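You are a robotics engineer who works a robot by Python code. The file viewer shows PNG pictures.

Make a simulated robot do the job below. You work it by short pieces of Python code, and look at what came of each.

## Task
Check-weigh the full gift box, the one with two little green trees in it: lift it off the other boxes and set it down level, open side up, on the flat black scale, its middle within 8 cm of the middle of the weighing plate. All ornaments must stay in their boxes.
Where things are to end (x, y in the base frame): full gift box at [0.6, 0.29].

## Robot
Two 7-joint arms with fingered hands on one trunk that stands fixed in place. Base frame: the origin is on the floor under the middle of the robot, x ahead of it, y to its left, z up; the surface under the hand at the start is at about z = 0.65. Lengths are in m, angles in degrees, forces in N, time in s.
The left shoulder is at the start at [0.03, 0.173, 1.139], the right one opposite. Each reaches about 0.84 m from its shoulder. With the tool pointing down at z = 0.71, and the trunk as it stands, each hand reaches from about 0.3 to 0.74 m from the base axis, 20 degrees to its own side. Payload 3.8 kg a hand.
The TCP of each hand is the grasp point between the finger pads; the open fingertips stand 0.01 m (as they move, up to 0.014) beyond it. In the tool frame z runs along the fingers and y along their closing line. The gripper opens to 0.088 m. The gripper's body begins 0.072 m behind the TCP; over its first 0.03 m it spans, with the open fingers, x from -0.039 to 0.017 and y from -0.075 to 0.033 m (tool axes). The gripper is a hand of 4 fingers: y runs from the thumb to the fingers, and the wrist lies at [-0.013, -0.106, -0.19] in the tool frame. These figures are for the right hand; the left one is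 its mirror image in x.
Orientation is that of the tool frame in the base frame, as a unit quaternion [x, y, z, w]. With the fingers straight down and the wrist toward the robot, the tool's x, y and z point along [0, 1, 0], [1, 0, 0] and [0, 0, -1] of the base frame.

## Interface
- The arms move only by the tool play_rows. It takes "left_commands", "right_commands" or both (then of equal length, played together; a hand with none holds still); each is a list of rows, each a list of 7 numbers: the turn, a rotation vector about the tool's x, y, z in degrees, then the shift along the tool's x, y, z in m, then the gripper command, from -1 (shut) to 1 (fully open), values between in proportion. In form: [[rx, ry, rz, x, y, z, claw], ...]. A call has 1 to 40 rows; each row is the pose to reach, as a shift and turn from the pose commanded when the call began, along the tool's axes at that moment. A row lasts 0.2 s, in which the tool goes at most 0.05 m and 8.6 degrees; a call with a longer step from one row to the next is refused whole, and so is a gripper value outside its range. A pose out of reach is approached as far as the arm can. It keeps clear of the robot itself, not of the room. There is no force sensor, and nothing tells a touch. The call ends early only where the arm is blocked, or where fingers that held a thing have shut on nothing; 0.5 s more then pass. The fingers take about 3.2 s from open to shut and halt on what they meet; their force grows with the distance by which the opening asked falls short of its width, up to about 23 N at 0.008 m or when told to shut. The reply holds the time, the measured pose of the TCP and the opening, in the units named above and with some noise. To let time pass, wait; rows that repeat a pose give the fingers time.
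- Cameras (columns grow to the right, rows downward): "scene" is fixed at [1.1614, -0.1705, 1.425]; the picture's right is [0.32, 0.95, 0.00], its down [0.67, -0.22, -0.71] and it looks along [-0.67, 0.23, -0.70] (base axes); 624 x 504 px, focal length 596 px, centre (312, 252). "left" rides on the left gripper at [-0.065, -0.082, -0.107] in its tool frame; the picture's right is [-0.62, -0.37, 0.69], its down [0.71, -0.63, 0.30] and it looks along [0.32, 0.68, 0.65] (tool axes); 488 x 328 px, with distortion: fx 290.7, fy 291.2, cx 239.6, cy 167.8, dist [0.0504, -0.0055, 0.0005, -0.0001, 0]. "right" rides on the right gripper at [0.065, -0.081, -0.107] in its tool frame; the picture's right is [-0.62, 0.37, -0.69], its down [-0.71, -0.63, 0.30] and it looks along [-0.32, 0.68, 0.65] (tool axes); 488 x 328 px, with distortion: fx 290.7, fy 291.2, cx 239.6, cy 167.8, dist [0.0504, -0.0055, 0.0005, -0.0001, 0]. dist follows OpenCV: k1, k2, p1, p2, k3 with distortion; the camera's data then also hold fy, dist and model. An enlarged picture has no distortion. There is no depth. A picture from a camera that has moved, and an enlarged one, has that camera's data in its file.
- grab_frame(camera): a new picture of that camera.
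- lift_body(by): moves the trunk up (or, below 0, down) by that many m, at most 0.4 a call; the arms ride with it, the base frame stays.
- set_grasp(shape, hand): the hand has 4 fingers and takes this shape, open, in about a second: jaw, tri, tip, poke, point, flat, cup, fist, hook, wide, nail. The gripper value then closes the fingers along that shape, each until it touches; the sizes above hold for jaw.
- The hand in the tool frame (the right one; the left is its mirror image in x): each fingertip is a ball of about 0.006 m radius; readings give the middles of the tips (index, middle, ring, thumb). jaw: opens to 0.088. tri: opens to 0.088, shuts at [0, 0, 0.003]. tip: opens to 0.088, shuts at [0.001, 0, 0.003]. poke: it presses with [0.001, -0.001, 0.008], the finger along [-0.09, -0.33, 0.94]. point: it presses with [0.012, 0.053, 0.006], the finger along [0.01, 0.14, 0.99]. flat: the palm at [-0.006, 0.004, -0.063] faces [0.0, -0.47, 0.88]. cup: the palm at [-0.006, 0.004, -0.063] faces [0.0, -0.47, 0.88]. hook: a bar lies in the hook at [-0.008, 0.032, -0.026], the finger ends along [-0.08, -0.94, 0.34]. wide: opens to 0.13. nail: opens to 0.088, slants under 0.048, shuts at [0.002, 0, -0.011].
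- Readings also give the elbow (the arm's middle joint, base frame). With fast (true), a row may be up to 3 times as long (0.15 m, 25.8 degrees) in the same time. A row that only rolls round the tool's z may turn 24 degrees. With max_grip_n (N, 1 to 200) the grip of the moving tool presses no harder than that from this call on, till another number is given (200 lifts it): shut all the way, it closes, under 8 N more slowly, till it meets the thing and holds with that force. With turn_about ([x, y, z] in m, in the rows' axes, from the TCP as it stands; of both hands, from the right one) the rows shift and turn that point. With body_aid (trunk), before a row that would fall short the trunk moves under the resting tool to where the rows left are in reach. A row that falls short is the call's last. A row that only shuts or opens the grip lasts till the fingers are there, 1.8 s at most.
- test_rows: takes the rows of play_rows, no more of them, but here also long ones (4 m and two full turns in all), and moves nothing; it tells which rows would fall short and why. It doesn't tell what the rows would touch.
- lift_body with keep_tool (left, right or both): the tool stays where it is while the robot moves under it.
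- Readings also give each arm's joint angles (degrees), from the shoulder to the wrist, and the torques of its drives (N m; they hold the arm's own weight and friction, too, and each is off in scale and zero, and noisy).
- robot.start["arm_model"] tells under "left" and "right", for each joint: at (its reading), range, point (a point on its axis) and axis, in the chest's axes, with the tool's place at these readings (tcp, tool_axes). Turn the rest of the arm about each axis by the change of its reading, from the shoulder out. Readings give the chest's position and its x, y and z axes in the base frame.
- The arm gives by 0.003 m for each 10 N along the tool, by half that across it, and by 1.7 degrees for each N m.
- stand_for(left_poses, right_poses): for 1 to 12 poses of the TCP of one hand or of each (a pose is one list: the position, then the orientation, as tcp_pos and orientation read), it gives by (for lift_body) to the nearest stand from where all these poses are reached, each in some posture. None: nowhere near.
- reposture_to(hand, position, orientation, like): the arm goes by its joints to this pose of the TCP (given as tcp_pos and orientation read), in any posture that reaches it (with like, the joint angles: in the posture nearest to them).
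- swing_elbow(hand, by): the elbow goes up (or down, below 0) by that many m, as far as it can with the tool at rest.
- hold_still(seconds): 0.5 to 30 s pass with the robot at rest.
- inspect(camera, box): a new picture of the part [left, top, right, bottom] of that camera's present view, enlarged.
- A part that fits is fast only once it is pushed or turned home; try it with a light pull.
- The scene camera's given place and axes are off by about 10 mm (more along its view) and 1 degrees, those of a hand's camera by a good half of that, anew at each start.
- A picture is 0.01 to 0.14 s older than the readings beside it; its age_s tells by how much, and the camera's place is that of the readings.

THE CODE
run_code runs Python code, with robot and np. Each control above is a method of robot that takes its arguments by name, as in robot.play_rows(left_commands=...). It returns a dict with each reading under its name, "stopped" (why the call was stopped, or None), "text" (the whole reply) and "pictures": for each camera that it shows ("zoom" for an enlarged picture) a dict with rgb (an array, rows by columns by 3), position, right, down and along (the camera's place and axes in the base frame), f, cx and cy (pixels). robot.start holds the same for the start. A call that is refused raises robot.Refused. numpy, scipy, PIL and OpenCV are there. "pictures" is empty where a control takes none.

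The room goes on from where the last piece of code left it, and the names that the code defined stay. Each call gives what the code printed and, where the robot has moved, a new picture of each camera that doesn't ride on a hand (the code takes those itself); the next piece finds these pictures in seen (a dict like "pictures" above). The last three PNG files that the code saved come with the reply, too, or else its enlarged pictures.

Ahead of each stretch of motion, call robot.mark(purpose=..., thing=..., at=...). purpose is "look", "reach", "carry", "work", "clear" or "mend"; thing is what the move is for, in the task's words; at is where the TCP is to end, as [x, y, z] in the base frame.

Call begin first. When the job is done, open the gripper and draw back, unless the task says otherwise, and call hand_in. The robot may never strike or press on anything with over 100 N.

Request:
begin()

```text
The code runs in /workdir/runs/start0.
time_s: 0.0
left_tcp_pos: [0.4015, 0.2933, 0.9898]
left_orientation: [0.707, 0.707, 0.0, 0.0]
left_opening: 0.0875
left_shape: jaw
left_fingertips: [[-0.0045, 0.0489, 0.0022], [0.0089, 0.0498, 0.003], [0.023, 0.0502, 0.0], [-0.0001, -0.0501, 0.0003]]
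left_joint angles: [21.5, 10.1, -1.3, 136.0, 7.3, -7.6, -37.1]
left_joint torques: [-2.32, -7.5, 2.29, -3.9, -0.06, -0.28, 0.05]
left_elbow: [0.1151, 0.3102, 1.4195]
right_tcp_pos: [0.5576, -0.1695, 0.9955]
right_orientation: [0.707, 0.707, 0.0, -0.001]
right_opening: 0.0877
right_shape: jaw
right_fingertips: [[0.0054, 0.0485, 0.0021], [-0.0088, 0.0495, 0.003], [-0.0218, 0.0495, -0.0001], [0.0004, -0.0495, 0.0008]]
right_joint angles: [-27.2, 37.2, -34.1, 107.5, 8.5, 3.0, -9.5]
right_joint torques: [-4.44, -11.73, 0.51, -3.52, 0.17, -0.4, 0.02]
right_elbow: [0.2328, -0.1779, 1.3901]
trunk travel left (down, up): [-0.146, 0.444]
chest position: [0.0, -0.0004, 1.1387]
chest axes: [[1.0, 0.0, -0.0003], [0.0, 1.0, -0.0001], [0.0003, 0.0001, 1.0]]
at 0 s; pictures: scene
```

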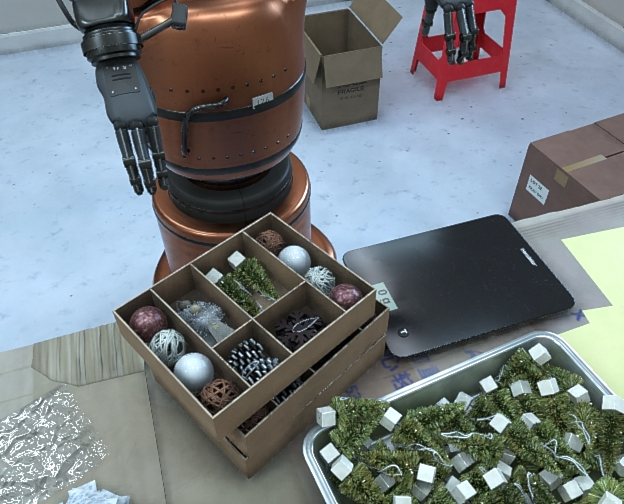

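```python
from PIL import Image
import json
print(robot.start.keys())
print(robot.start['arm_model'])
p=robot.start['pictures']['scene']
print({k:v for k,v in p.items() if k!='rgb'})
r=robot.inspect(camera='scene',box=[100,195,410,485])
z=r['pictures']['zoom']; print({k:v for k,v in z.items() if k!='rgb'}, z['rgb'].shape)
Z1=z
Image.fromarray(z['rgb']).save('z1.png')
L0=robot.grab_frame(camera='left')['pictures']['left']
R0=robot.grab_frame(camera='right')['pictures']['right']
print({k:v for k,v in L0.items() if k!='rgb'})
print({k:v for k,v in R0.items() if k!='rgb'})
Image.fromarray(L0['rgb']).save('l0.png');Image.fromarray(R0['rgb']).save('r0.png')
```

```text
dict_keys(['stopped', 'text', 'time_s', 'left_tcp_pos', 'left_orientation', 'left_opening', 'left_shape', 'left_fingertips', 'left_joint angles', 'left_joint torques', 'left_elbow', 'right_tcp_pos', 'right_orientation', 'right_opening', 'right_shape', 'right_fingertips', 'right_joint angles', 'right_joint torques', 'right_elbow', 'trunk travel left (down, up)', 'chest position', 'chest axes', 'pictures', 'arm_model'])
{'left': {'at': [21.47, 10.09, -1.3, 136.04, 7.34, -7.56, -37.08], 'range': [[-129.0, 129.0], [-84.0, 118.0], [-147.0, 147.0], [2.0, 147.0], [-164.0, 164.0], [-115.0, 115.0], [-172.0, 172.0]], 'point': [[0.0297, 0.1192, -0.1483], [0.0297, 0.1734, 0.0003], [0.0455, 0.2119, 0.0876], [0.1144, 0.3122, 0.2809], [0.1905, 0.3221, 0.2142], [0.2943, 0.306, 0.0412], [0.3364, 0.306, -0.0146]], 'axis': [[-0.0002, 0.3428, 0.9394], [-0.3659, 0.8742, -0.3192], [-0.1628, -0.3978, -0.9029], [-0.3867, 0.8677, -0.3125], [-0.513, 0.0793, 0.8548], [-0.4814, 0.7979, -0.3629], [-0.6021, -0.0001, 0.7985]], 'slides': [False, False, False, False, False, False, False], 'tcp': [0.4002, 0.2935, -0.1485], 'tool_axes': [[0.0, 1.0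, 0.0001], [1.0, 0.0, 0.0003], [0.0003, 0.0001, -1.0]]}, 'right': {'at': [-27.22, 37.23, -34.08, 107.52, 8.51, 2.96, -9.45], 'range': [[-129.0, 129.0], [-84.0, 118.0], [-147.0, 147.0], [2.0, 147.0], [-164.0, 164.0], [-115.0, 115.0], [-172.0, 172.0]], 'point': [[0.0297, -0.1193, -0.1483], [0.0297, -0.1735, 0.0003], [0.0817, -0.1748, 0.0818], [0.233, -0.1782, 0.2529], [0.3213, -0.1796, 0.2027], [0.4513, -0.1813, 0.0475], [0.4934, -0.1812, -0.0083]], 'axis': [[0.0002, 0.343, -0.9394], [-0.4574, 0.8354, 0.3049], [0.5378, -0.0132, 0.843], [0.0179, 0.9998, 0.0042], [0.6419, -0.0083, -0.7667], [0.1311, 0.9864, 0.0991], [0.602, 0.0002, -0.7985]], 'slides': [False, False, False, False, False, False, False], 'tcp': [0.5572, -0.1686, -0.1422], 'tool_axes': [[0.0, 1.0, 0.0002], [1.0, 0.0, 0.0002], [0.0002, 0.0002, -1.0]]}}
{'position': array([ 1.1614, -0.1705,  1.425 ]), 'right': array([0.3179, 0.9481, 0.    ]), 'down': array([ 0.6674, -0.2237, -0.7103]), 'along': array([-0.6735,  0.2258, -0.7039]), 'f': 596.3, 'cx': 312.0, 'cy': 252.0, 'age_s': 0.069}
{'position': array([ 1.1614, -0.1705,  1.425 ]), 'right': array([0.3179, 0.9481, 0.    ]), 'down': array([ 0.6674, -0.2237, -0.7103]), 'along': array([-0.6735,  0.2258, -0.7039]), 'f': 1036.3, 'cx': 411.1, 'cy': 99.1, 'age_s': 0.069} (504, 624, 3)
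{'position': array([0.3187, 0.228 , 1.0954]), 'right': array([-0.367 , -0.6216, -0.6921]), 'down': array([-0.6321,  0.7124, -0.3046]), 'along': array([ 0.6824,  0.3257, -0.6543]), 'f': 290.7, 'cx': 239.6, 'cy': 167.8, 'fy': 291.2, 'dist': array([ 0.0504, -0.0055,  0.0005, -0.0001,  0.    ]), 'model': 'radial', 'age_s': 0.021}
{'position': array([ 0.4762, -0.1032,  1.1032]), 'right': array([ 0.3694, -0.6192,  0.693 ]), 'down': array([-0.6296, -0.7152, -0.3035]), 'along': array([ 0.6835, -0.3242, -0.654 ]), 'f': 290.7, 'cx': 239.6, 'cy': 167.8, 'fy': 291.2, 'dist': array([ 0.0504, -0.0055,  0.0005, -0.0001,  0.    ]), 'model': 'radial', 'age_s': 0.017}
at 0 s; pictures: z1.png, l0.png, r0.png
```

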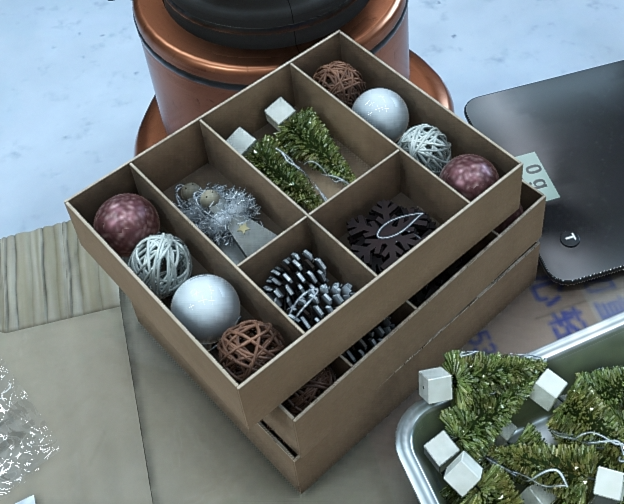

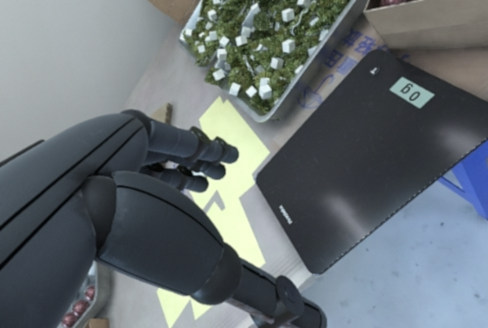

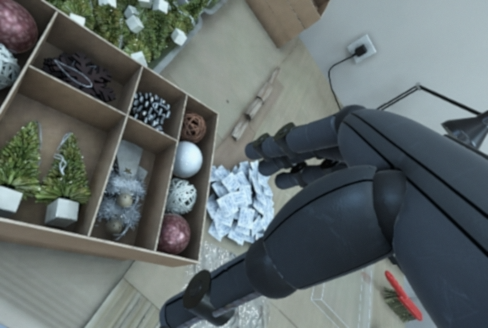

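```python
import cv2
def zoom(cam,box,name=None):
    z=robot.inspect(camera=cam,box=box)['pictures']['zoom']
    if name: Image.fromarray(z['rgb']).save(name)
    return z
def info(z): print({k:(np.round(v,4).tolist() if isinstance(v,np.ndarray) else v) for k,v in z.items() if k!='rgb'}, z['rgb'].shape)
Za=zoom('scene',[100,270,260,400],'za.png');info(Za)
Zb=zoom('scene',[180,360,340,490],'zb.png');info(Zb)
Zc=zoom('scene',[250,200,410,330],'zc.png');info(Zc)
```

```text
{'position': [1.1614, -0.1705, 1.425], 'right': [0.3179, 0.9481, 0.0], 'down': [0.6674, -0.2237, -0.7103], 'along': [-0.6735, 0.2258, -0.7039], 'f': 2311.8, 'cx': 823.8, 'cy': -69.8, 'age_s': 0.069} (504, 624, 3)
{'position': [1.1614, -0.1705, 1.425], 'right': [0.3179, 0.9481, 0.0], 'down': [0.6674, -0.2237, -0.7103], 'along': [-0.6735, 0.2258, -0.7039], 'f': 2311.8, 'cx': 513.6, 'cy': -418.7, 'age_s': 0.069} (504, 624, 3)
{'position': [1.1614, -0.1705, 1.425], 'right': [0.3179, 0.9481, 0.0], 'down': [0.6674, -0.2237, -0.7103], 'along': [-0.6735, 0.2258, -0.7039], 'f': 2311.8, 'cx': 242.2, 'cy': 201.6, 'age_s': 0.069} (504, 624, 3)
at 0 s; pictures: za.png, zb.png, zc.png
```

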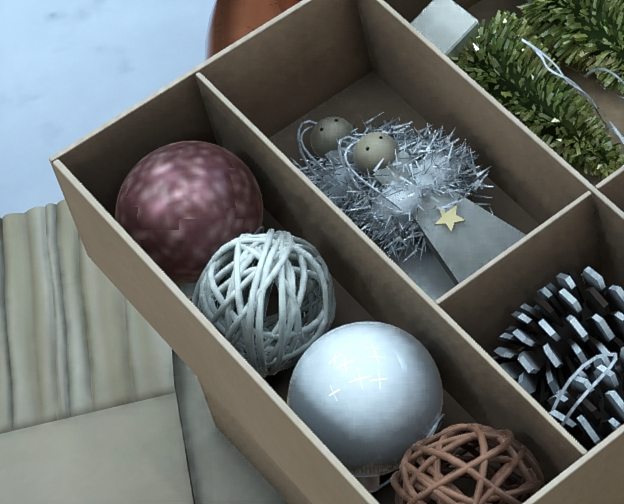

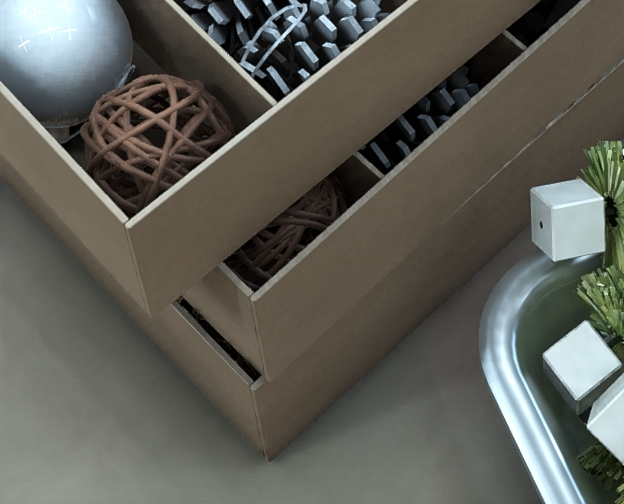

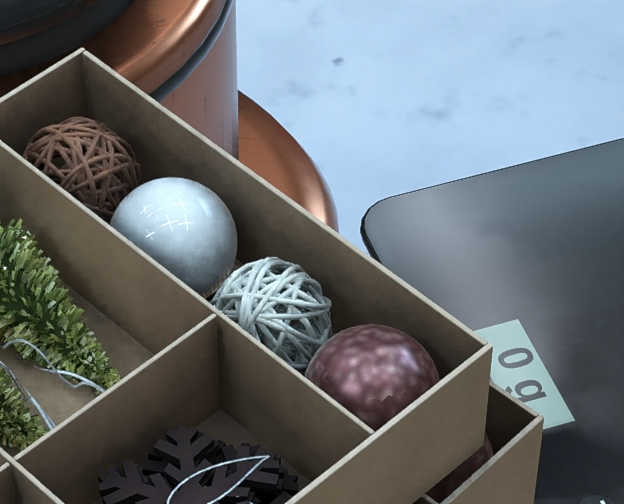

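```python
Zs=zoom('scene',[330,190,590,400],'zs.png');info(Zs)
Zr=zoom('right',[0,60,300,290],'zr.png');info(Zr)
Zl=zoom('left',[240,0,488,170],'zl.png');info(Zl)
```

```text
{'position': [1.1614, -0.1705, 1.425], 'right': [0.3179, 0.9481, 0.0], 'down': [0.6674, -0.2237, -0.7103], 'along': [-0.6735, 0.2258, -0.7039], 'f': 1431.1, 'cx': -43.2, 'cy': 148.8, 'age_s': 0.069} (504, 624, 3)
{'position': [0.4762, -0.1032, 1.1032], 'right': [0.3694, -0.6192, 0.693], 'down': [-0.6296, -0.7152, -0.3035], 'along': [0.6835, -0.3242, -0.654], 'f': 418.7, 'cx': 355.3, 'cy': 153.6, 'age_s': 0.017} (327, 488, 3)
{'position': [0.3187, 0.228, 1.0954], 'right': [-0.367, -0.6216, -0.6921], 'down': [-0.6321, 0.7124, -0.3046], 'along': [0.6824, 0.3257, -0.6543], 'f': 569.2, 'cx': 7.8, 'cy': 323.1, 'age_s': 0.021} (327, 488, 3)
at 0 s; pictures: zs.png, zr.png, zl.png
```

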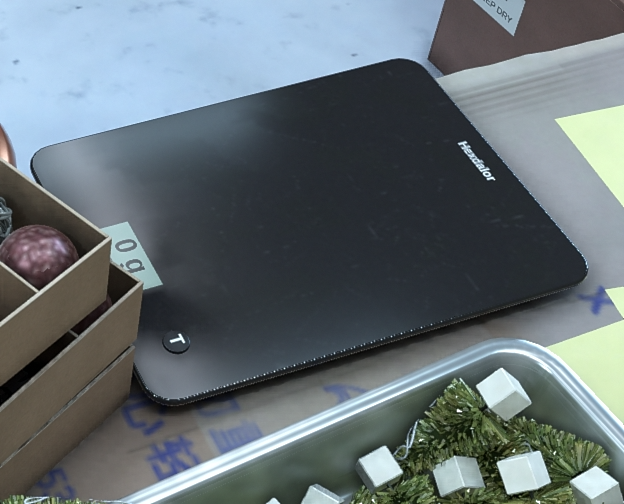

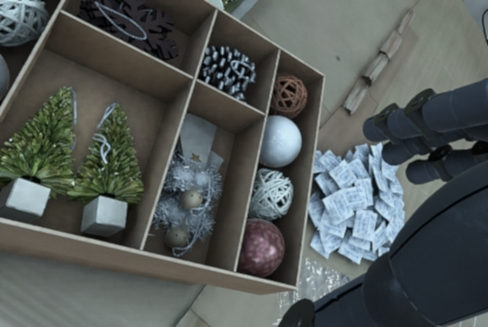

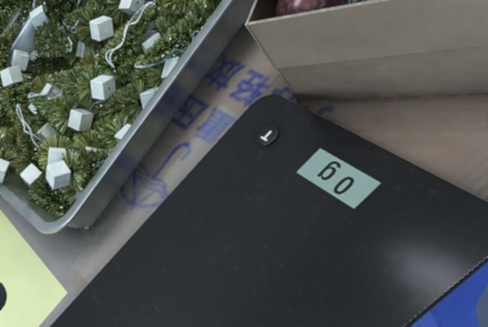

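```python
def ray(c,u,v):
    if 'dist' in c and c.get('dist') is not None:
        K=np.array([[c['f'],0,c['cx']],[0,c.get('fy',c['f']),c['cy']],[0,0,1]])
        x,y=cv2.undistortPoints(np.array([[[u,v]]],float),K,np.array(c['dist']))[0,0]
    else:
        x,y=(u-c['cx'])/c['f'],(v-c['cy'])/c['f']
    d=x*np.array(c['right'])+y*np.array(c['down'])+np.array(c['along'])
    return np.array(c['position']),d/np.linalg.norm(d)
def atz(c,u,v,z):
    o,d=ray(c,u,v); return o+d*(z-o[2])/d[2]
def tri(*obs):
    A=np.zeros((3,3));b=np.zeros(3);rs=[ray(*o) for o in obs]
    for o,d in rs:
        M=np.eye(3)-np.outer(d,d);A+=M;b+=M@o
    p=np.linalg.solve(A,b)
    return p,[np.linalg.norm(np.cross(p-o,d)) for o,d in rs]
def proj(c,P):
    q=np.array(P)-np.array(c['position'])
    x,y,z=q@c['right'],q@c['down'],q@c['along']
    x/=z;y/=z
    if c.get('dist') is not None:
        k=c['dist'];r2=x*x+y*y;s=1+k[0]*r2+k[1]*r2*r2
        x,y=x*s,y*s
    return np.array([c['cx']+c['f']*x,c['cy']+c.get('fy',c['f'])*y])
np.set_printoptions(precision=4,suppress=True)
print('A',tri((Za,52,160),(Zr,297,289)))
print('B',tri((Zb,127,225),(Zr,324,76)))
print('div near',tri((Za,197,73),(Zr,236,274)))
print('div far',tri((Zb,277,105),(Zr,279,47)))
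print('cross',tri((Za,592,190),(Zr,194,79)))
print('T',tri((Zs,176,340),(Zl,267,135)))
print('2nd box C',tri((Zc,542,417),(Zl,246,23)))
print('disp',tri((Zs,162,285),(Zl,297,173)))
print('disp',tri((Zs,128,222),(Zl,354,208)))
for z in (0.78,0.8,0.82,0.84):
    P=[atz(Za,52,160,z),atz(Zb,127,225,z),atz(Zc,491,345,z),atz(Zc,82,48,z)]
    print(z,P,[np.linalg.norm(P[i]-P[(i+1)%4]) for i in range(4)])
print('bottom',atz(Zb,268,461,0.65))
```

```text
A (array([ 0.6141, -0.2559,  0.8298]), [np.float64(0.001437886032196485), np.float64(0.0014378860321963582)])
B (array([ 0.8035, -0.166 ,  0.828 ]), [np.float64(0.001214483383894037), np.float64(0.0012144833838940048)])
div near (array([ 0.5912, -0.2059,  0.8313]), [np.float64(0.0003678841532920589), np.float64(0.0003678841532919738)])
div far (array([ 0.779 , -0.1156,  0.8289]), [np.float64(0.0010292879819801912), np.float64(0.001029287981980215)])
cross (array([ 0.6824, -0.0901,  0.8295]), [np.float64(0.000126792404850225), np.float64(0.00012679240485022518)])
T (array([0.6635, 0.1411, 0.6846]), [np.float64(0.00477859995894291), np.float64(0.004778599958942864)])
2nd box C (array([0.6766, 0.1036, 0.7721]), [np.float64(0.004119353205712981), np.float64(0.004119353205712856)])
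disp (array([0.6166, 0.1527, 0.6824]), [np.float64(0.004677590725194356), np.float64(0.004677590725194369)])
disp (array([0.5585, 0.1527, 0.685 ]), [np.float64(0.00475725095103201), np.float64(0.004757250951032044)])
0.78 [array([ 0.5674, -0.2646,  0.78  ]), array([ 0.7745, -0.1669,  0.78  ]), array([0.6458, 0.1002, 0.78  ]), array([0.4347, 0.0013, 0.78  ])] [np.float64(0.22899706138588216), np.float64(0.2965779844737663), np.float64(0.23311538215686117), np.float64(0.2971728552875038)]
0.8 [array([ 0.5858, -0.2617,  0.8   ]), array([ 0.7865, -0.1671,  0.8   ]), array([0.6618, 0.0918, 0.8   ]), array([ 0.4572, -0.004 ,  0.8   ])] [np.float64(0.22189637731190112), np.float64(0.2873817679009362), np.float64(0.22588699821401276), np.float64(0.2879581931080463)]
0.82 [array([ 0.6042, -0.2587,  0.82  ]), array([ 0.7985, -0.1672,  0.82  ]), array([0.6778, 0.0835, 0.82  ]), array([ 0.4798, -0.0093,  0.82  ])] [np.float64(0.2147956932379204), np.float64(0.27818555132810635), np.float64(0.21865861427116437), np.float64(0.2787435309285889)]
0.84 [array([ 0.6226, -0.2558,  0.84  ]), array([ 0.8105, -0.1673,  0.84  ]), array([0.6938, 0.0751, 0.84  ]), array([ 0.5023, -0.0146,  0.84  ])] [np.float64(0.2076950091639396), np.float64(0.26898933475527637), np.float64(0.21143023032831593), np.float64(0.26952886874913146)]
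bottom [ 0.8008 -0.1387  0.65  ]
at 0 s; pictures: none, as the robot has not moved
```

```python
Zd=zoom('scene',[195,220,345,345],'zd.png');info(Zd)
Zr2=zoom('right',[70,85,250,275]);info(Zr2)
Image.fromarray(Zr2['rgb']).resize((976,654),Image.LANCZOS).save('zr2.png')
Zr3=zoom('right',[0,0,200,250]);info(Zr3)
Image.fromarray(Zr3['rgb']).resize((976,654),Image.LANCZOS).save('zr3.png')
for z in (0.67,0.68):
    P=[atz(Zs,*q,z) for q in [(22,152),(413,54),(597,279),(160,409)]]
    print(z,P,np.mean(P,0),[np.linalg.norm(P[i]-P[(i+1)%4]) for i in range(4)], atz(Zs,176,340,z))
```

```text
{'position': [1.1614, -0.1705, 1.425], 'right': [0.3179, 0.9481, 0.0], 'down': [0.6674, -0.2237, -0.7103], 'along': [-0.6735, 0.2258, -0.7039], 'f': 2404.3, 'cx': 481.3, 'cy': 129.0, 'age_s': 0.069} (504, 624, 3)
{'position': [0.4762, -0.1032, 1.1032], 'right': [0.3694, -0.6192, 0.693], 'down': [-0.6296, -0.7152, -0.3035], 'along': [0.6835, -0.3242, -0.654], 'f': 504.5, 'cx': 379.7, 'cy': 142.9, 'age_s': 0.017} (327, 488, 3)
{'position': [0.4762, -0.1032, 1.1032], 'right': [0.3694, -0.6192, 0.693], 'down': [-0.6296, -0.7152, -0.3035], 'along': [0.6835, -0.3242, -0.654], 'f': 386.1, 'cx': 327.7, 'cy': 219.0, 'age_s': 0.017} (327, 488, 3)
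0.67 [array([0.4577, 0.1168, 0.67  ]), array([0.4529, 0.4535, 0.67  ]), array([0.6991, 0.448 , 0.67  ]), array([0.7019, 0.1193, 0.67  ])] [0.5779 0.2844 0.67  ] [np.float64(0.33666391219273156), np.float64(0.24624731233271788), np.float64(0.3287222591465337), np.float64(0.2441667089086257)] [0.6551 0.1519 0.67  ]
0.68 [array([0.4671, 0.113 , 0.68  ]), array([0.4623, 0.4452, 0.68  ]), array([0.7052, 0.4398, 0.68  ]), array([0.708 , 0.1155, 0.68  ])] [0.5856 0.2784 0.68  ] [np.float64(0.3322047875279271), np.float64(0.24298575852698656), np.float64(0.3243683219392948), np.float64(0.2409327127641406)] [0.6618 0.1477 0.68  ]
at 0 s; pictures: zd.png, zr2.png, zr3.png
```

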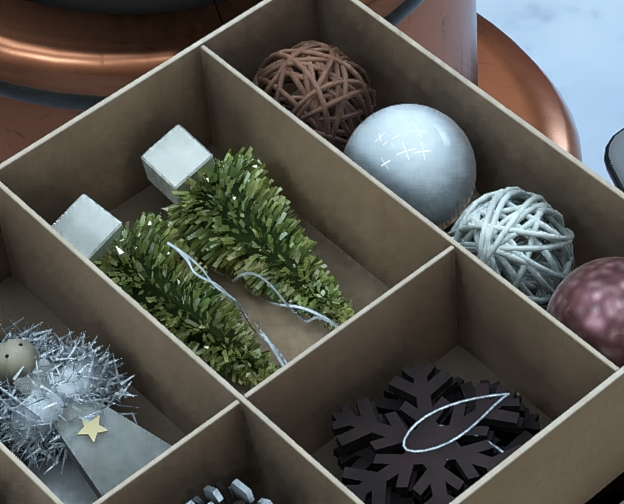

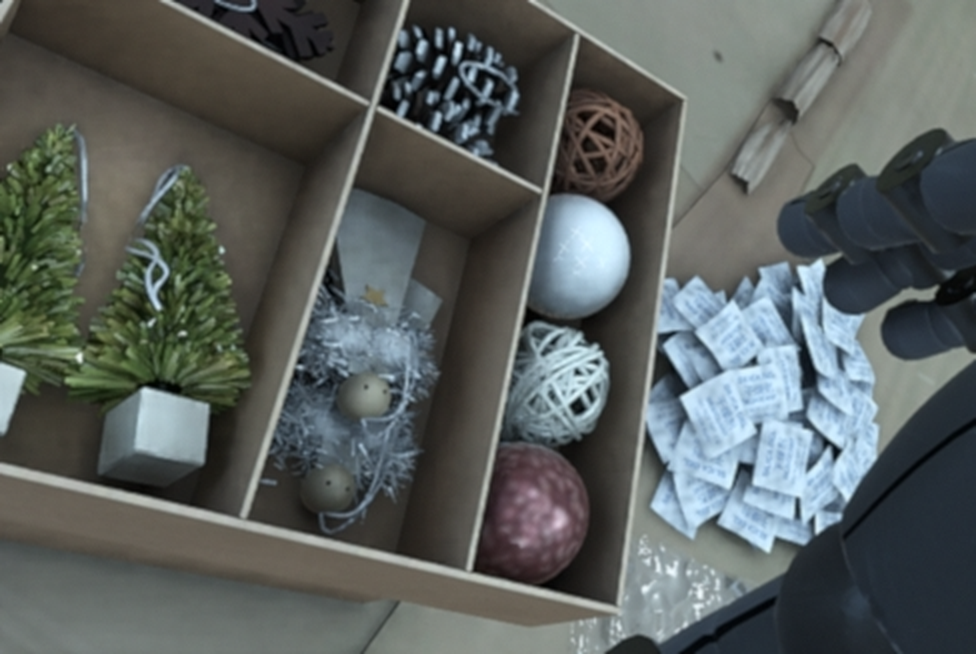

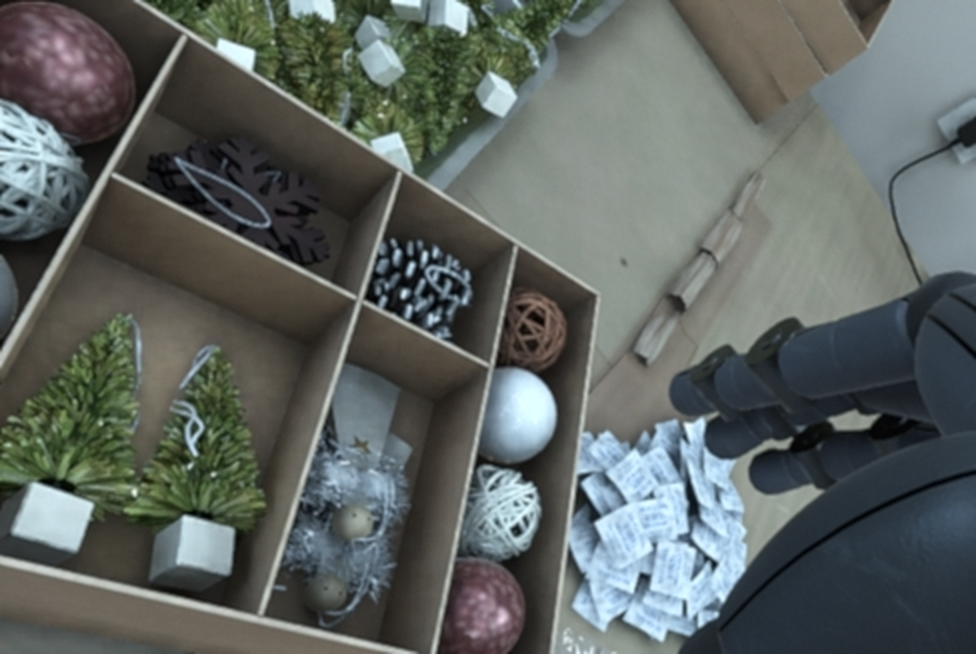

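```python
Zh1=zoom('scene',[95,120,199,204],'zh1.png');info(Zh1)
Zh2=zoom('scene',[400,0,504,84],'zh2.png');info(Zh2)
from scipy.spatial.transform import Rotation as Rot, Slerp
S=robot.start
def tips(S,h):
    return np.array(S[h+'_tcp_pos'])+Rot.from_quat(S[h+'_orientation']).apply(np.array(S[h+'_fingertips']))
from PIL import ImageDraw
for h,Z,n in (('right',Zh1,'zh1.png'),('left',Zh2,'zh2.png')):
    im=Image.fromarray(Z['rgb']);d=ImageDraw.Draw(im)
    for t in tips(S,h):
        q=proj(Z,t);rr=0.006*Z['f']/((t-Z['position'])@Z['along']);print(h,t,q,rr)
        d.ellipse([q[0]-rr,q[1]-rr,q[0]+rr,q[1]+rr],outline=(0,255,0))
    im.save(n)
Zl2=zoom('left',[230,20,488,290]);info(Zl2)
Image.fromarray(Zl2['rgb']).resize((976,654),Image.LANCZOS).save('zl2.png')
```

```text
{'position': [1.1614, -0.1705, 1.425], 'right': [0.3179, 0.9481, 0.0], 'down': [0.6674, -0.2237, -0.7103], 'along': [-0.6735, 0.2258, -0.7039], 'f': 3577.8, 'cx': 1302.0, 'cy': 792.0, 'age_s': 0.069} (504, 624, 3)
{'position': [1.1614, -0.1705, 1.425], 'right': [0.3179, 0.9481, 0.0], 'down': [0.6674, -0.2237, -0.7103], 'along': [-0.6735, 0.2258, -0.7039], 'f': 3577.8, 'cx': -528.0, 'cy': 1512.0, 'age_s': 0.069} (504, 624, 3)
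right [ 0.6061 -0.1641  0.9933] [404.1897 447.3666] 31.601888028330738
right [ 0.6071 -0.1783  0.9924] [330.3385 469.5206] 31.752874935872427
right [ 0.6071 -0.1913  0.9955] [257.2019 470.9213] 31.994634741545077
right [ 0.5081 -0.1691  0.9948] [308.5296 162.5977] 28.886105865790377
left [0.4504 0.2888 0.9876] [313.5009 440.8888] 24.107694241018326
left [0.4513 0.3022 0.9868] [362.7131 437.1416] 24.027212036519785
left [0.4517 0.3163 0.9898] [415.9078 418.0292] 24.005644929619372
left [0.3514 0.2932 0.9895] [153.0738 259.3489] 22.436343741366617
{'position': [0.3187, 0.228, 1.0954], 'right': [-0.367, -0.6216, -0.6921], 'down': [-0.6321, 0.7124, -0.3046], 'along': [0.6824, 0.3257, -0.6543], 'f': 356.9, 'cx': 184.9, 'cy': 179.0, 'age_s': 0.021} (327, 488, 3)
at 0 s; pictures: zh1.png, zh2.png, zl2.png
```

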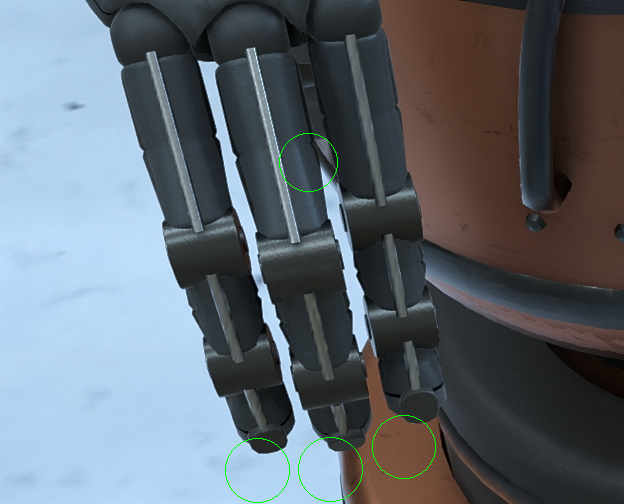

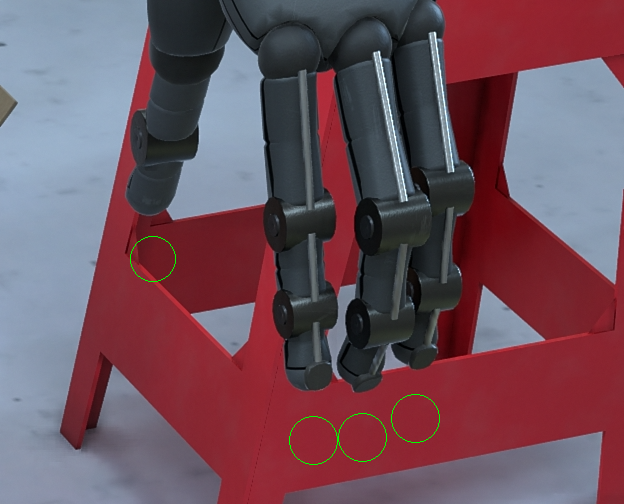

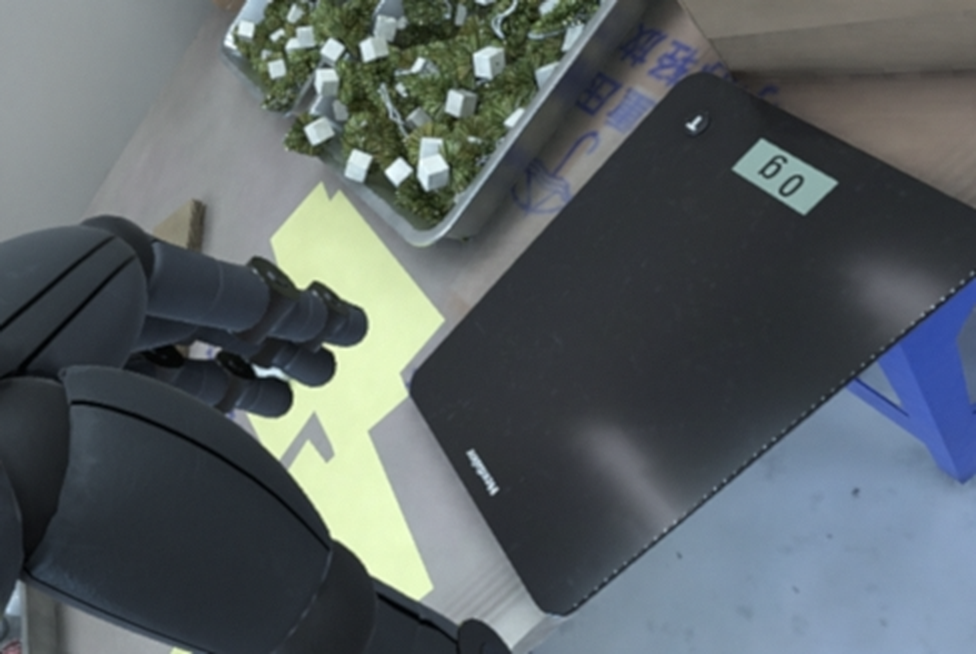

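```python
from scipy.optimize import least_squares
def adj(c,e):
    # e: rot (cam axes, rad), shift (cam axes)
    M=np.array([c['right'],c['down'],c['along']]).T
    U,_,Vt=np.linalg.svd(M);M=U@Vt
    M2=M@Rot.from_rotvec(e[:3]).as_matrix()
    d=dict(c);d['right'],d['down'],d['along']=M2.T;d['position']=np.array(c['position'])+M@e[3:6]
    return d
names=['cx','cy','z','yaw','hu','hv','v1','v2','v3','ut','h']
b0=np.array([0.64,-0.088,0.82,np.radians(25),0.106,0.137,-0.082,-0.018,0.082,0.025,0.056])
def boxpt(b,u,v,w=0):
    c,s=np.cos(b[3]),np.sin(b[3]);return np.array([b[0]+c*u-s*v,b[1]+s*u+c*v,b[2]+w])
def bp(b,n):
    hu,hv,v1,v2,v3,ut,h=b[4:11]
    T={'A':(-hu,-hv),'B':(hu,-hv),'C':(hu,hv),'D':(-hu,hv),'n1':(-hu,v1),'n2':(-hu,v2),'n3':(-hu,v3),'f1':(hu,v1),'f2':(hu,v2),'f3':(hu,v3),
       't1':(ut,v1),'t2':(ut,v2),'t3':(ut,v3),'Bb':(hu+.001,-hv-.001,-h),'Ab':(-hu-.001,-hv-.001,-h)}
    return boxpt(b,*T[n])
H=lambda u,v:(u/2,v/2)
obs=[('s',Za,(54,160),'A'),('s',Zb,(128,223),'B'),('s',Zc,(489,345),'C'),('s',Zc,(82,50),'D'),('s',Za,(196,71),'n1'),('s',Zb,(278,105),'f1'),('s',Za,(594,189),'t2'),('s',Za,(436,303),'t1'),
('s',Zd,(201,43),'n3'),('s',Zd,(455,246),'t3'),('s',Zc,(376,435),'f3'),('s',Zb,(151,318),'Bb'),('s',Za,(88,256),'Ab'),
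('r',Zr2,H(618,609),'A'),('r',Zr2,H(684,99),'B'),('r',Zr2,H(470,572),'n1'),('r',Zr2,H(244,520),'n2'),('r',Zr2,H(578,33),'f1'),('r',Zr2,H(544,192),'t1'),('r',Zr2,H(373,105),'t2'),
('r',Zr3,H(185,34),'f3'),('r',Zr3,H(400,171),'f2'),('r',Zr3,H(109,174),'t3'),
('s',Zs,(176,340),'T'),('l',Zl,(267,135),'T'),('s',Zc,(542,417),'C2'),('l',Zl,(246,23),'C2'),('s',Zs,(162,285),'d1'),('l',Zl,(297,173),'d1'),('s',Zs,(128,222),'d2'),('l',Zl,(354,208),'d2'),
('s',Zs,(476,161),'logo'),('l',Zl2,H(483,472),'logo'),('s',Zs,(555,119),'y1'),('l',Zl2,H(433,587),'y1'),('s',Zs,(605,289),'y2'),('l',Zl2,H(402,374),'y2')]
obs=obs[:-2]
free=['T','C2','d1','d2','logo','y1']
f0=np.array([tri(*[(o[1],*o[2]) for o in obs if o[3]==n])[0] for n in free])
tr,tl=tips(S,'right'),tips(S,'left')
fix=[('s',Zh1,(413,390),tr[0]),('s',Zh1,(338,418),tr[1]),('s',Zh1,(260,418),tr[2]),('s',Zh2,(150,193),tl[3]),('s',Zh2,(309,367),tl[0]),('s',Zh2,(361,366),tl[1]),('s',Zh2,(414,347),tl[2]),
('r',Zr3,H(697,392),tr[0]),('r',Zr3,H(731,433),tr[1]),('r',Zr3,H(772,470),tr[2]),('l',Zl2,H(346,325),tl[0]),('l',Zl2,H(314,366),tl[1]),('l',Zl2,H(272,397),tl[2])]
def unpack(x): return {'s':x[0:6],'r':x[6:12],'l':x[12:18]},x[18:29],x[29:].reshape(-1,3)
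def res(x):
    E,b,F=unpack(x);r=[]
    for k,c,uv,n in obs:
        P=F[free.index(n)] if n in free else bp(b,n)
        r+=list((proj(adj(c,E[k]),P)-uv)/c['f']/(0.0008 if k=='s' else 0.002))
    for k,c,uv,P in fix:
        dist=np.linalg.norm(P-c['position'])
        r+=list((proj(adj(c,E[k]),P)-uv)/c['f']*dist/0.0018)
    for k,s in (('s',1),('r',.6),('l',.6)):
        r+=list(E[k][:3]/np.radians(0.7*s))+list(E[k][3:]/(np.array([.007,.007,.012])*s))
    r+=[(F[2,2]-F[3,2])/.0005,(F[2,2]-F[4,2])/.0005]
    return np.array(r)
sol=least_squares(res,np.r_[np.zeros(18),b0,f0.ravel()])
E,b,F=unpack(sol.x);sd=np.sqrt(np.diag(np.linalg.inv(sol.jac.T@sol.jac)))
print(sol.cost,len(sol.fun));
for k in E: print(k,np.degrees(E[k][:3]),E[k][3:])
for n,v,s in zip(names,b,sd[18:29]): print(n,round(v,4),round(s,4))
print(np.degrees(b[3]));print(dict(zip(free,F)))
zs=F[2,2]
P=[atz(adj(Zs,E['s']),*q,zs) for q in [(22,152),(413,54),(597,279),(160,409)]]
print(P,np.mean(P,0))
print([bp(b,n) for n in 'ABCD'])
print(atz(adj(Zb,E['s']),252,296,b[2]-b[10]),atz(adj(Zb,E['s']),252,388,b[2]-2*b[10]),atz(adj(Zb,E['s']),268,461,b[2]-3*b[10]))
```

```text
10.506872421398569 116
s [-0.8743 -0.3311  0.4798] [ 0.0035  0.0019 -0.0045]
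r [-0.4259  0.138   0.2253] [-0.0006  0.0041 -0.0005]
l [-0.0823 -0.4608  0.1545] [-0.0038  0.0005 -0.    ]
cx 0.6549 0.0012
cy -0.0946 0.0008
z 0.8169 0.0017
yaw 0.4398 0.0034
hu 0.1071 0.0006
hv 0.1369 0.0007
v1 -0.0804 0.0006
v2 -0.014 0.0005
v3 0.0803 0.0007
ut 0.0301 0.0004
h 0.0549 0.001
25.199020689276402
{'T': array([0.6767, 0.1396, 0.6723]), 'C2': array([0.6903, 0.1013, 0.7631]), 'd1': array([0.6293, 0.1515, 0.6692]), 'd2': array([0.5699, 0.1516, 0.6692]), 'logo': array([0.5986, 0.4154, 0.6692]), 'y1': array([0.5675, 0.5099, 0.653 ])}
[array([0.4807, 0.1057, 0.6692]), array([0.4809, 0.4344, 0.6692]), array([0.7209, 0.4308, 0.6692]), array([0.7203, 0.1086, 0.6692])] [0.6007 0.2699 0.6692]
[array([ 0.6163, -0.264 ,  0.8169]), array([ 0.8101, -0.1728,  0.8169]), array([0.6935, 0.0749, 0.8169]), array([ 0.4997, -0.0163,  0.8169])]
[ 0.8146 -0.1422  0.7621] [ 0.8169 -0.1479  0.7072] [ 0.8173 -0.1475  0.6524]
at 0 s; pictures: none, as the robot has not moved
```

```python
def tobox(P,b=b):
    c,s=np.cos(b[3]),np.sin(b[3]);d=np.array(P)-b[:3];return np.array([c*d[0]+s*d[1],-s*d[0]+c*d[1],d[2]])
As=lambda c:adj(c,E['s']);Ar=lambda c:adj(c,E['r']);Al=lambda c:adj(c,E['l'])
for n,o1,o2 in [('head1',(Za,374,152),(Zr2,*H(364,396))),('head2',(Za,333,137),(Zr2,*H(327,488))),('star',(Za,450,217),(Zr2,*H(373,296))),
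 ('red',(Za,190,214),(Zr2,*H(520,513))),('white',(Za,365,399),(Zr2,*H(570,256))),('wick',(Za,264,302),(Zr2,*H(549,383))),('brown',(Zb,158,148),(Zr2,*H(592,146))),('snowloop',(Zd,508,394),(Zr3,*H(176,158)))]:
    P,e=tri((As(o1[0]),*o1[1:]),(Ar(o2[0]),*o2[1:]));print(n,tobox(P),e[0])
AM=S['arm_model']
def fk(h,q,zc=1.1387,full=False):
    m=AM[h];R=np.eye(3);t=np.zeros(3);pts=[]
    for i in range(7):
        a=np.array(m['axis'][i]);p=np.array(m['point'][i]);pts.append(R@p+t+[0,0,zc])
        Ri=Rot.from_rotvec(a/np.linalg.norm(a)*np.radians(q[i]-m['at'][i])).as_matrix()
        t=t+R@(p-Ri@p);R=R@Ri
    P=R@np.array(m['tcp'])+t+[0,0,zc];Rt=R@np.array(m['tool_axes']).T
    return (P,Rt,np.array(pts)) if full else (P,Rt)
def ik(h,P,Rt,zc,q0):
    m=AM[h];rg=np.array(m['range'])
    def f(q):
        p,R=fk(h,q,zc);return np.r_[(p-P)*1000,np.degrees(Rot.from_matrix(R.T@Rt).as_rotvec())*3,(q-q0)*0.01]
    s=least_squares(f,np.clip(q0,rg[:,0]+3,rg[:,1]-3),bounds=(rg[:,0]+2,rg[:,1]-2))
    return s.x,np.linalg.norm(s.fun[:6])
def gripR(yaw,ysign,phi,psi=0):
    u=np.array([np.cos(yaw),np.sin(yaw),0]);v=np.array([-np.sin(yaw),np.cos(yaw),0])
    y=ysign*v;z=np.sin(np.radians(phi))*u+np.array([0,0,-np.cos(np.radians(phi))]);x=np.cross(y,z)
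    return np.array([x,y,z]).T@Rot.from_euler('x',psi,degrees=True).as_matrix()
be=b.copy();be[:4]=[0.6,0.298,0.669+0.055,0]
for zc in (1.1387,1.05,1.0):
  print('zc',zc)
  for h,ys,phi,u in [('right',1,35,-0.03),('right',1,45,-0.03),('right',1,45,-0.06),('right',-1,35,-0.03),('right',-1,45,-0.06),('left',-1,25,0.0),('left',-1,35,0.05),('left',1,20,0.0)]:
    out=[]
    for bb in (b,be):
        P=boxpt(bb,u,0.1087*(1 if h=='left' else -1),-0.015);Rt=gripR(bb[3],ys,phi)
        w=P+Rt@np.array([0.013*(1 if h=='left' else -1),-0.106,-0.19])
        sh=np.array([0.03,0.173*(1 if h=='left' else -1),zc])
        q,e=ik(h,P,Rt,zc,np.array(AM[h]['at']))
        out.append((round(float(np.linalg.norm(w-sh)),3),np.round(q).tolist(),round(float(e),1)))
    print(h,ys,phi,u,out)
```

```text
head1 [-0.0547 -0.0466 -0.0277] 0.0005639868167164653
head2 [-0.0822 -0.0479 -0.0424] 0.00029870569409531716
star [-0.0175 -0.0426 -0.034 ] 0.00034101061127025673
red [-0.0773 -0.1092 -0.0275] 0.0002975867374601686
white [ 0.0267 -0.1103 -0.0267] 0.0002736690722311235
wick [-0.0278 -0.1116 -0.0271] 0.00016532370703560608
brown [ 0.0794 -0.1094 -0.0241] 0.0007898292329968411
snowloop [ 0.0723  0.0643 -0.0291] 0.0004794280279871595
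zc 1.1387
right 1 35 -0.03 [(0.648, [14.0, 98.0, -78.0, 13.0, -70.0, -81.0, 19.0], 15.0), (0.576, [-30.0, 100.0, -20.0, 58.0, -50.0, -23.0, -14.0], 0.0)]
right 1 45 -0.03 [(0.634, [16.0, 100.0, -80.0, 13.0, -60.0, -81.0, 10.0], 6.6), (0.565, [-37.0, 103.0, -28.0, 63.0, -24.0, -34.0, -32.0], 0.0)]
right 1 45 -0.06 [(0.614, [9.0, 96.0, -70.0, 34.0, -68.0, -87.0, -2.0], 0.0), (0.544, [-41.0, 102.0, -28.0, 72.0, -18.0, -38.0, -37.0], 0.0)]
right -1 35 -0.03 [(0.526, [-9.0, 76.0, -24.0, 78.0, 53.0, -26.0, 22.0], 0.0), (0.689, [-37.0, 116.0, 0.0, 25.0, 110.0, -65.0, -4.0], 45.5)]
right -1 45 -0.06 [(0.49, [1.0, 72.0, -13.0, 89.0, 27.0, -42.0, 41.0], 0.0), (0.668, [-41.0, 116.0, 0.0, 32.0, 103.0, -68.0, 11.0], 35.0)]
left -1 25 0.0 [(0.508, [-3.0, 71.0, 3.0, 84.0, -17.0, -10.0, -59.0], 0.0), (0.656, [40.0, 95.0, 13.0, 13.0, 15.0, 65.0, -150.0], 20.6)]
left -1 35 0.05 [(0.528, [-5.0, 75.0, -2.0, 77.0, -17.0, -16.0, -61.0], 0.0), (0.677, [34.0, 97.0, -34.0, 13.0, -106.0, -60.0, 16.0], 35.6)]
left 1 20 0.0 [(0.65, [-17.0, 109.0, 41.0, 13.0, 83.0, -94.0, -21.0], 16.4), (0.57, [29.0, 82.0, 13.0, 61.0, 68.0, -49.0, -25.0], 0.0)]
zc 1.05
right 1 35 -0.03 [(0.63, [11.0, 92.0, -88.0, 13.0, -62.0, -90.0, 26.0], 3.5), (0.541, [-29.0, 84.0, -10.0, 73.0, -49.0, -18.0, -25.0], 0.0)]
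right 1 45 -0.03 [(0.613, [4.0, 88.0, -71.0, 35.0, -71.0, -90.0, 6.0], 0.0), (0.526, [-40.0, 88.0, -24.0, 78.0, -27.0, -33.0, -35.0], 0.0)]
right 1 45 -0.06 [(0.592, [0.0, 82.0, -63.0, 50.0, -80.0, -90.0, -4.0], 0.0), (0.503, [-44.0, 86.0, -25.0, 86.0, -22.0, -37.0, -38.0], 0.0)]
right -1 35 -0.03 [(0.501, [-18.0, 65.0, -31.0, 86.0, 62.0, -19.0, 16.0], 0.0), (0.658, [-38.0, 116.0, 29.0, 13.0, 85.0, -81.0, -14.0], 22.1)]
right -1 45 -0.06 [(0.459, [-6.0, 59.0, -17.0, 98.0, 32.0, -37.0, 39.0], 0.0), (0.633, [-45.0, 116.0, 1.0, 19.0, 108.0, -81.0, -0.0], 6.4)]
left -1 25 0.0 [(0.488, [-7.0, 59.0, 2.0, 90.0, -13.0, -4.0, -58.0], 0.0), (0.627, [31.0, 91.0, -69.0, 13.0, -82.0, -83.0, 31.0], 2.0)]
left -1 35 0.05 [(0.506, [-9.0, 62.0, -2.0, 85.0, -15.0, -10.0, -61.0], 0.0), (0.647, [31.0, 91.0, -51.0, 13.0, -92.0, -72.0, 23.0], 15.1)]
left 1 20 0.0 [(0.633, [-20.0, 101.0, 47.0, 13.0, 78.0, -103.0, -25.0], 6.2), (0.536, [26.0, 67.0, 10.0, 75.0, 75.0, -49.0, -26.0], 0.0)]
zc 1.0
right 1 35 -0.03 [(0.625, [9.0, 87.0, -88.0, 14.0, -63.0, -94.0, 29.0], 0.5), (0.526, [-26.0, 76.0, -3.0, 78.0, -46.0, -12.0, -33.0], 0.0)]
right 1 45 -0.03 [(0.606, [0.0, 82.0, -69.0, 40.0, -75.0, -92.0, 7.0], 0.0), (0.509, [-41.0, 80.0, -22.0, 83.0, -30.0, -30.0, -36.0], 0.0)]
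right 1 45 -0.06 [(0.585, [-3.0, 76.0, -63.0, 54.0, -84.0, -91.0, -2.0], 0.0), (0.485, [-45.0, 78.0, -24.0, 91.0, -24.0, -34.0, -39.0], 0.0)]
right -1 35 -0.03 [(0.493, [-22.0, 60.0, -34.0, 88.0, 73.0, -17.0, 5.0], 0.0), (0.645, [-39.0, 112.0, 34.0, 13.0, 81.0, -87.0, -17.0], 13.9)]
right -1 45 -0.06 [(0.448, [-11.0, 52.0, -21.0, 101.0, 36.0, -33.0, 36.0], 0.0), (0.617, [-40.0, 108.0, 21.0, 29.0, 87.0, -89.0, 2.0], 0.0)]
left -1 25 0.0 [(0.483, [-9.0, 53.0, 2.0, 92.0, -13.0, 0.0, -57.0], 0.0), (0.616, [22.0, 82.0, -60.0, 32.0, -92.0, -85.0, 25.0], 0.0)]
left -1 35 0.05 [(0.5, [-11.0, 56.0, -3.0, 87.0, -14.0, -6.0, -60.0], 0.0), (0.636, [29.0, 88.0, -61.0, 13.0, -84.0, -78.0, 27.0], 7.2)]
left 1 20 0.0 [(0.629, [-21.0, 97.0, 49.0, 13.0, 77.0, -108.0, -28.0], 3.8), (0.522, [24.0, 60.0, 10.0, 79.0, 79.0, -50.0, -29.0], 0.0)]
at 0 s; pictures: none, as the robot has not moved
```

```python
for n,o1,o2 in [('treetip',(Zd,348,316),(Zr3,*H(122,318))),('block',(Zd,213,157),(Zr3,*H(33,482)))]:
    P,e=tri((As(o1[0]),*o1[1:]),(Ar(o2[0]),*o2[1:]));print(n,tobox(P),e[0])
def gR(yaw,lat):
    u=np.array([np.cos(yaw),np.sin(yaw),0]);v=np.array([-np.sin(yaw),np.cos(yaw),0])
    z=-np.sin(np.radians(lat))*v+np.array([0,0,-np.cos(np.radians(lat))]);return np.array([np.cross(u,z),u,z]).T
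G={'left':(0.069,0.026,-0.016,15),'right':(-0.107,-0.037,-0.016,-10)}
def gpose(h,bb,dz=0):
    u,v,w,lat=G[h];return boxpt(bb,u,v,w+dz),gR(bb[3],lat)
pl=lambda p:list(map(float,p[0]))+list(map(float,Rot.from_matrix(p[1]).as_quat()))
print(robot.stand_for(left_poses=[pl(gpose('left',b)),pl(gpose('left',b,.04)),pl(gpose('left',be))],right_poses=[pl(gpose('right',b)),pl(gpose('right',b,.04)),pl(gpose('right',be))])['text'])
for zc in (1.1387,1.06,1.03):
  for h in G:
    for bb in (b,be):
        q,e=ik(h,*gpose(h,bb),zc,np.array(AM[h]['at']));pts=fk(h,q,zc,True)[2]
        print(zc,h,np.round(q),round(e,1),'elbow',pts[3],'wrist',pts[5],round(np.linalg.norm(pts[5]-pts[1]),3))
```

```text
treetip [ 0.0005  0.056  -0.0426] 0.0009497979175979243
block [-0.0769  0.0594 -0.022 ] 0.00020842250403935378
by: None
1.1387 left [ -4.  97.  35.  36.  76. -43. -88.] 0.0 elbow [0.3441 0.1124 1.0879] wrist [ 0.5844 -0.0313  0.9809] 0.612
1.1387 left [ 29.  99.   7.  13.  15.  34. -43.] 1.7 elbow [0.306  0.2832 1.0094] wrist [0.5611 0.3838 0.8882] 0.624
1.1387 right [ 29.  64.  19.  87.  -9.   6. -43.] 0.0 elbow [ 0.3018 -0.3399  1.1981] wrist [ 0.4974 -0.2597  0.9856] 0.5
1.1387 right [-36. 103.   4.  55.  80. -31. -55.] 0.0 elbow [0.2772 0.033  1.1034] wrist [0.3871 0.2156 0.8926] 0.583
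1.06 left [ -4.  85.  34.  47.  81. -47. -86.] 0.0 elbow [0.3513 0.1337 1.072 ] wrist [ 0.5844 -0.0313  0.9809] 0.597
1.06 left [ 29.  77.   9.  46.  13.  23. -42.] 0.0 elbow [0.3135 0.3296 1.0443] wrist [0.5631 0.3852 0.888 ] 0.599
1.06 right [ 24.  52.  17.  92.   0.  10. -44.] 0.0 elbow [ 0.2849 -0.3302  1.1849] wrist [ 0.4974 -0.2597  0.9856] 0.481
1.06 right [-38.  89.   4.  68.  84. -32. -56.] 0.0 elbow [0.2809 0.0276 1.1005] wrist [0.3871 0.2156 0.8926] 0.554
1.03 left [ -4.  82.  35.  49.  82. -49. -87.] 0.0 elbow [0.3506 0.1384 1.0609] wrist [ 0.5845 -0.0314  0.9809] 0.593
1.03 left [ 28.  72.   8.  50.  13.  23. -40.] 0.0 elbow [0.3116 0.3334 1.0425] wrist [0.5631 0.3852 0.888 ] 0.591
1.03 right [ 22.  48.  15.  93.   5.  13. -46.] 0.0 elbow [ 0.2765 -0.3232  1.1781] wrist [ 0.4974 -0.2597  0.9856] 0.478
1.03 right [-39.  85.   5.  71.  86. -34. -58.] 0.0 elbow [0.281  0.0211 1.0945] wrist [0.3871 0.2156 0.8926] 0.546
at 0 s; pictures: scene
```

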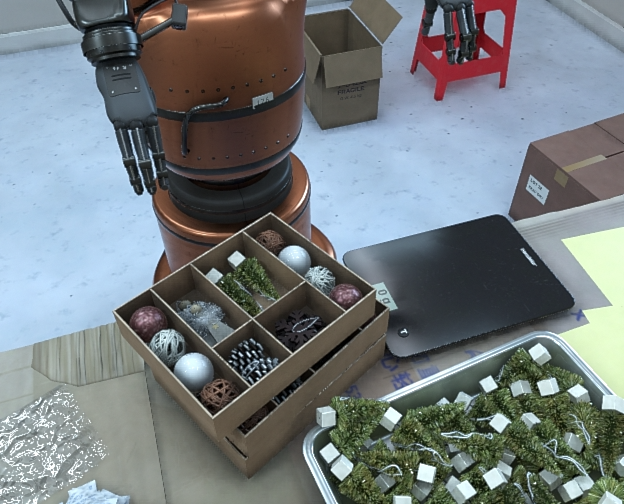

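```python
for h in G:
    for n,p in (('start',gpose(h,b)),('up',gpose(h,b,.04)),('end',gpose(h,be))):
        print(h,n,robot.stand_for(**{h+'_poses':[pl(p)]})['text'])
def pose(S,h): return np.array(S[h+'_tcp_pos']),Rot.from_quat(S[h+'_orientation']).as_matrix()
def row(p0,p,g):
    return [float(a) for a in np.r_[np.degrees(Rot.from_matrix(p0[1].T@p[1]).as_rotvec()),p0[1].T@(p[0]-p0[0]),g]]
up=lambda p,d:(p[0]+[0,0,d],p[1])
for h in G:
    rows=[row(pose(S,h),up(p,0.11),1) for p in (gpose(h,b,.05),gpose(h,b),gpose(h,b,.04),gpose(h,be,.12),gpose(h,be))]
    print(h,robot.test_rows(**{h+'_commands':rows})['text'])
```

```text
left start by: None
left up by: -0.1
left end by: None
right start by: 0.0
right up by: 0.0
right end by: -0.1
left every row is in reach
left fingertips at the last pose, as now bent (base frame): [[0.717, 0.319, 0.818], [0.718, 0.332, 0.813], [0.718, 0.346, 0.812], [0.618, 0.324, 0.817]]
right every row is in reach
right fingertips at the last pose, as now bent (base frame): [[0.542, 0.267, 0.817], [0.543, 0.253, 0.814], [0.543, 0.239, 0.814], [0.443, 0.262, 0.817]]
at 0 s; pictures: scene
```

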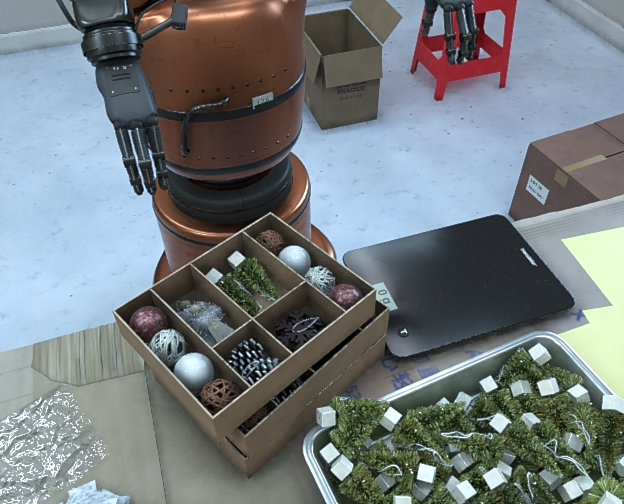

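```python
def boxat(t,z):
    bb=b.copy();bb[:4]=b[:4]+(be[:4]-b[:4])*t;bb[2]=z;return bb
seq=[(b,.05),(b,0),(b,.035),(boxat(.33,b[2]+.035),0),(boxat(.66,b[2]+.035),0),(be,.11),(be,0)]
for low in (0.11,0.13):
  for ex in (0,0.01,0.02,0.03):
    rows={h+'_commands':[row(pose(S,h),(gpose(h,bb,dz+low)[0]+[ex,0,0],gpose(h,bb)[1]),1) for bb,dz in seq] for h in G}
    print(low,ex,[l for l in robot.test_rows(**rows)['text'].split('\n') if 'fingertips' not in l])
for psi in (3,6,10):
    f=lambda p:(p[0],p[1]@Rot.from_euler('x',-psi,degrees=True).as_matrix())
    print(psi,f(gpose('left',be))[1][:,2],robot.stand_for(left_poses=[pl(f(gpose('left',b))),pl(f(gpose('left',be)))])['text'])
```

```text
0.11 0 ['every row is in reach']
0.11 0.01 ['every row is in reach']
0.11 0.02 ['every row is in reach']
0.11 0.03 ['every row is in reach']
0.13 0 ['every row is in reach']
0.13 0.01 ['every row is in reach']
0.13 0.02 ['every row is in reach']
0.13 0.03 ['every row is in reach']
3 [ 0.0523 -0.2585 -0.9646] by: -0.1
6 [ 0.1045 -0.2574 -0.9606] by: -0.1
10 [ 0.1736 -0.2549 -0.9513] by: -0.1
at 0 s; pictures: scene
```

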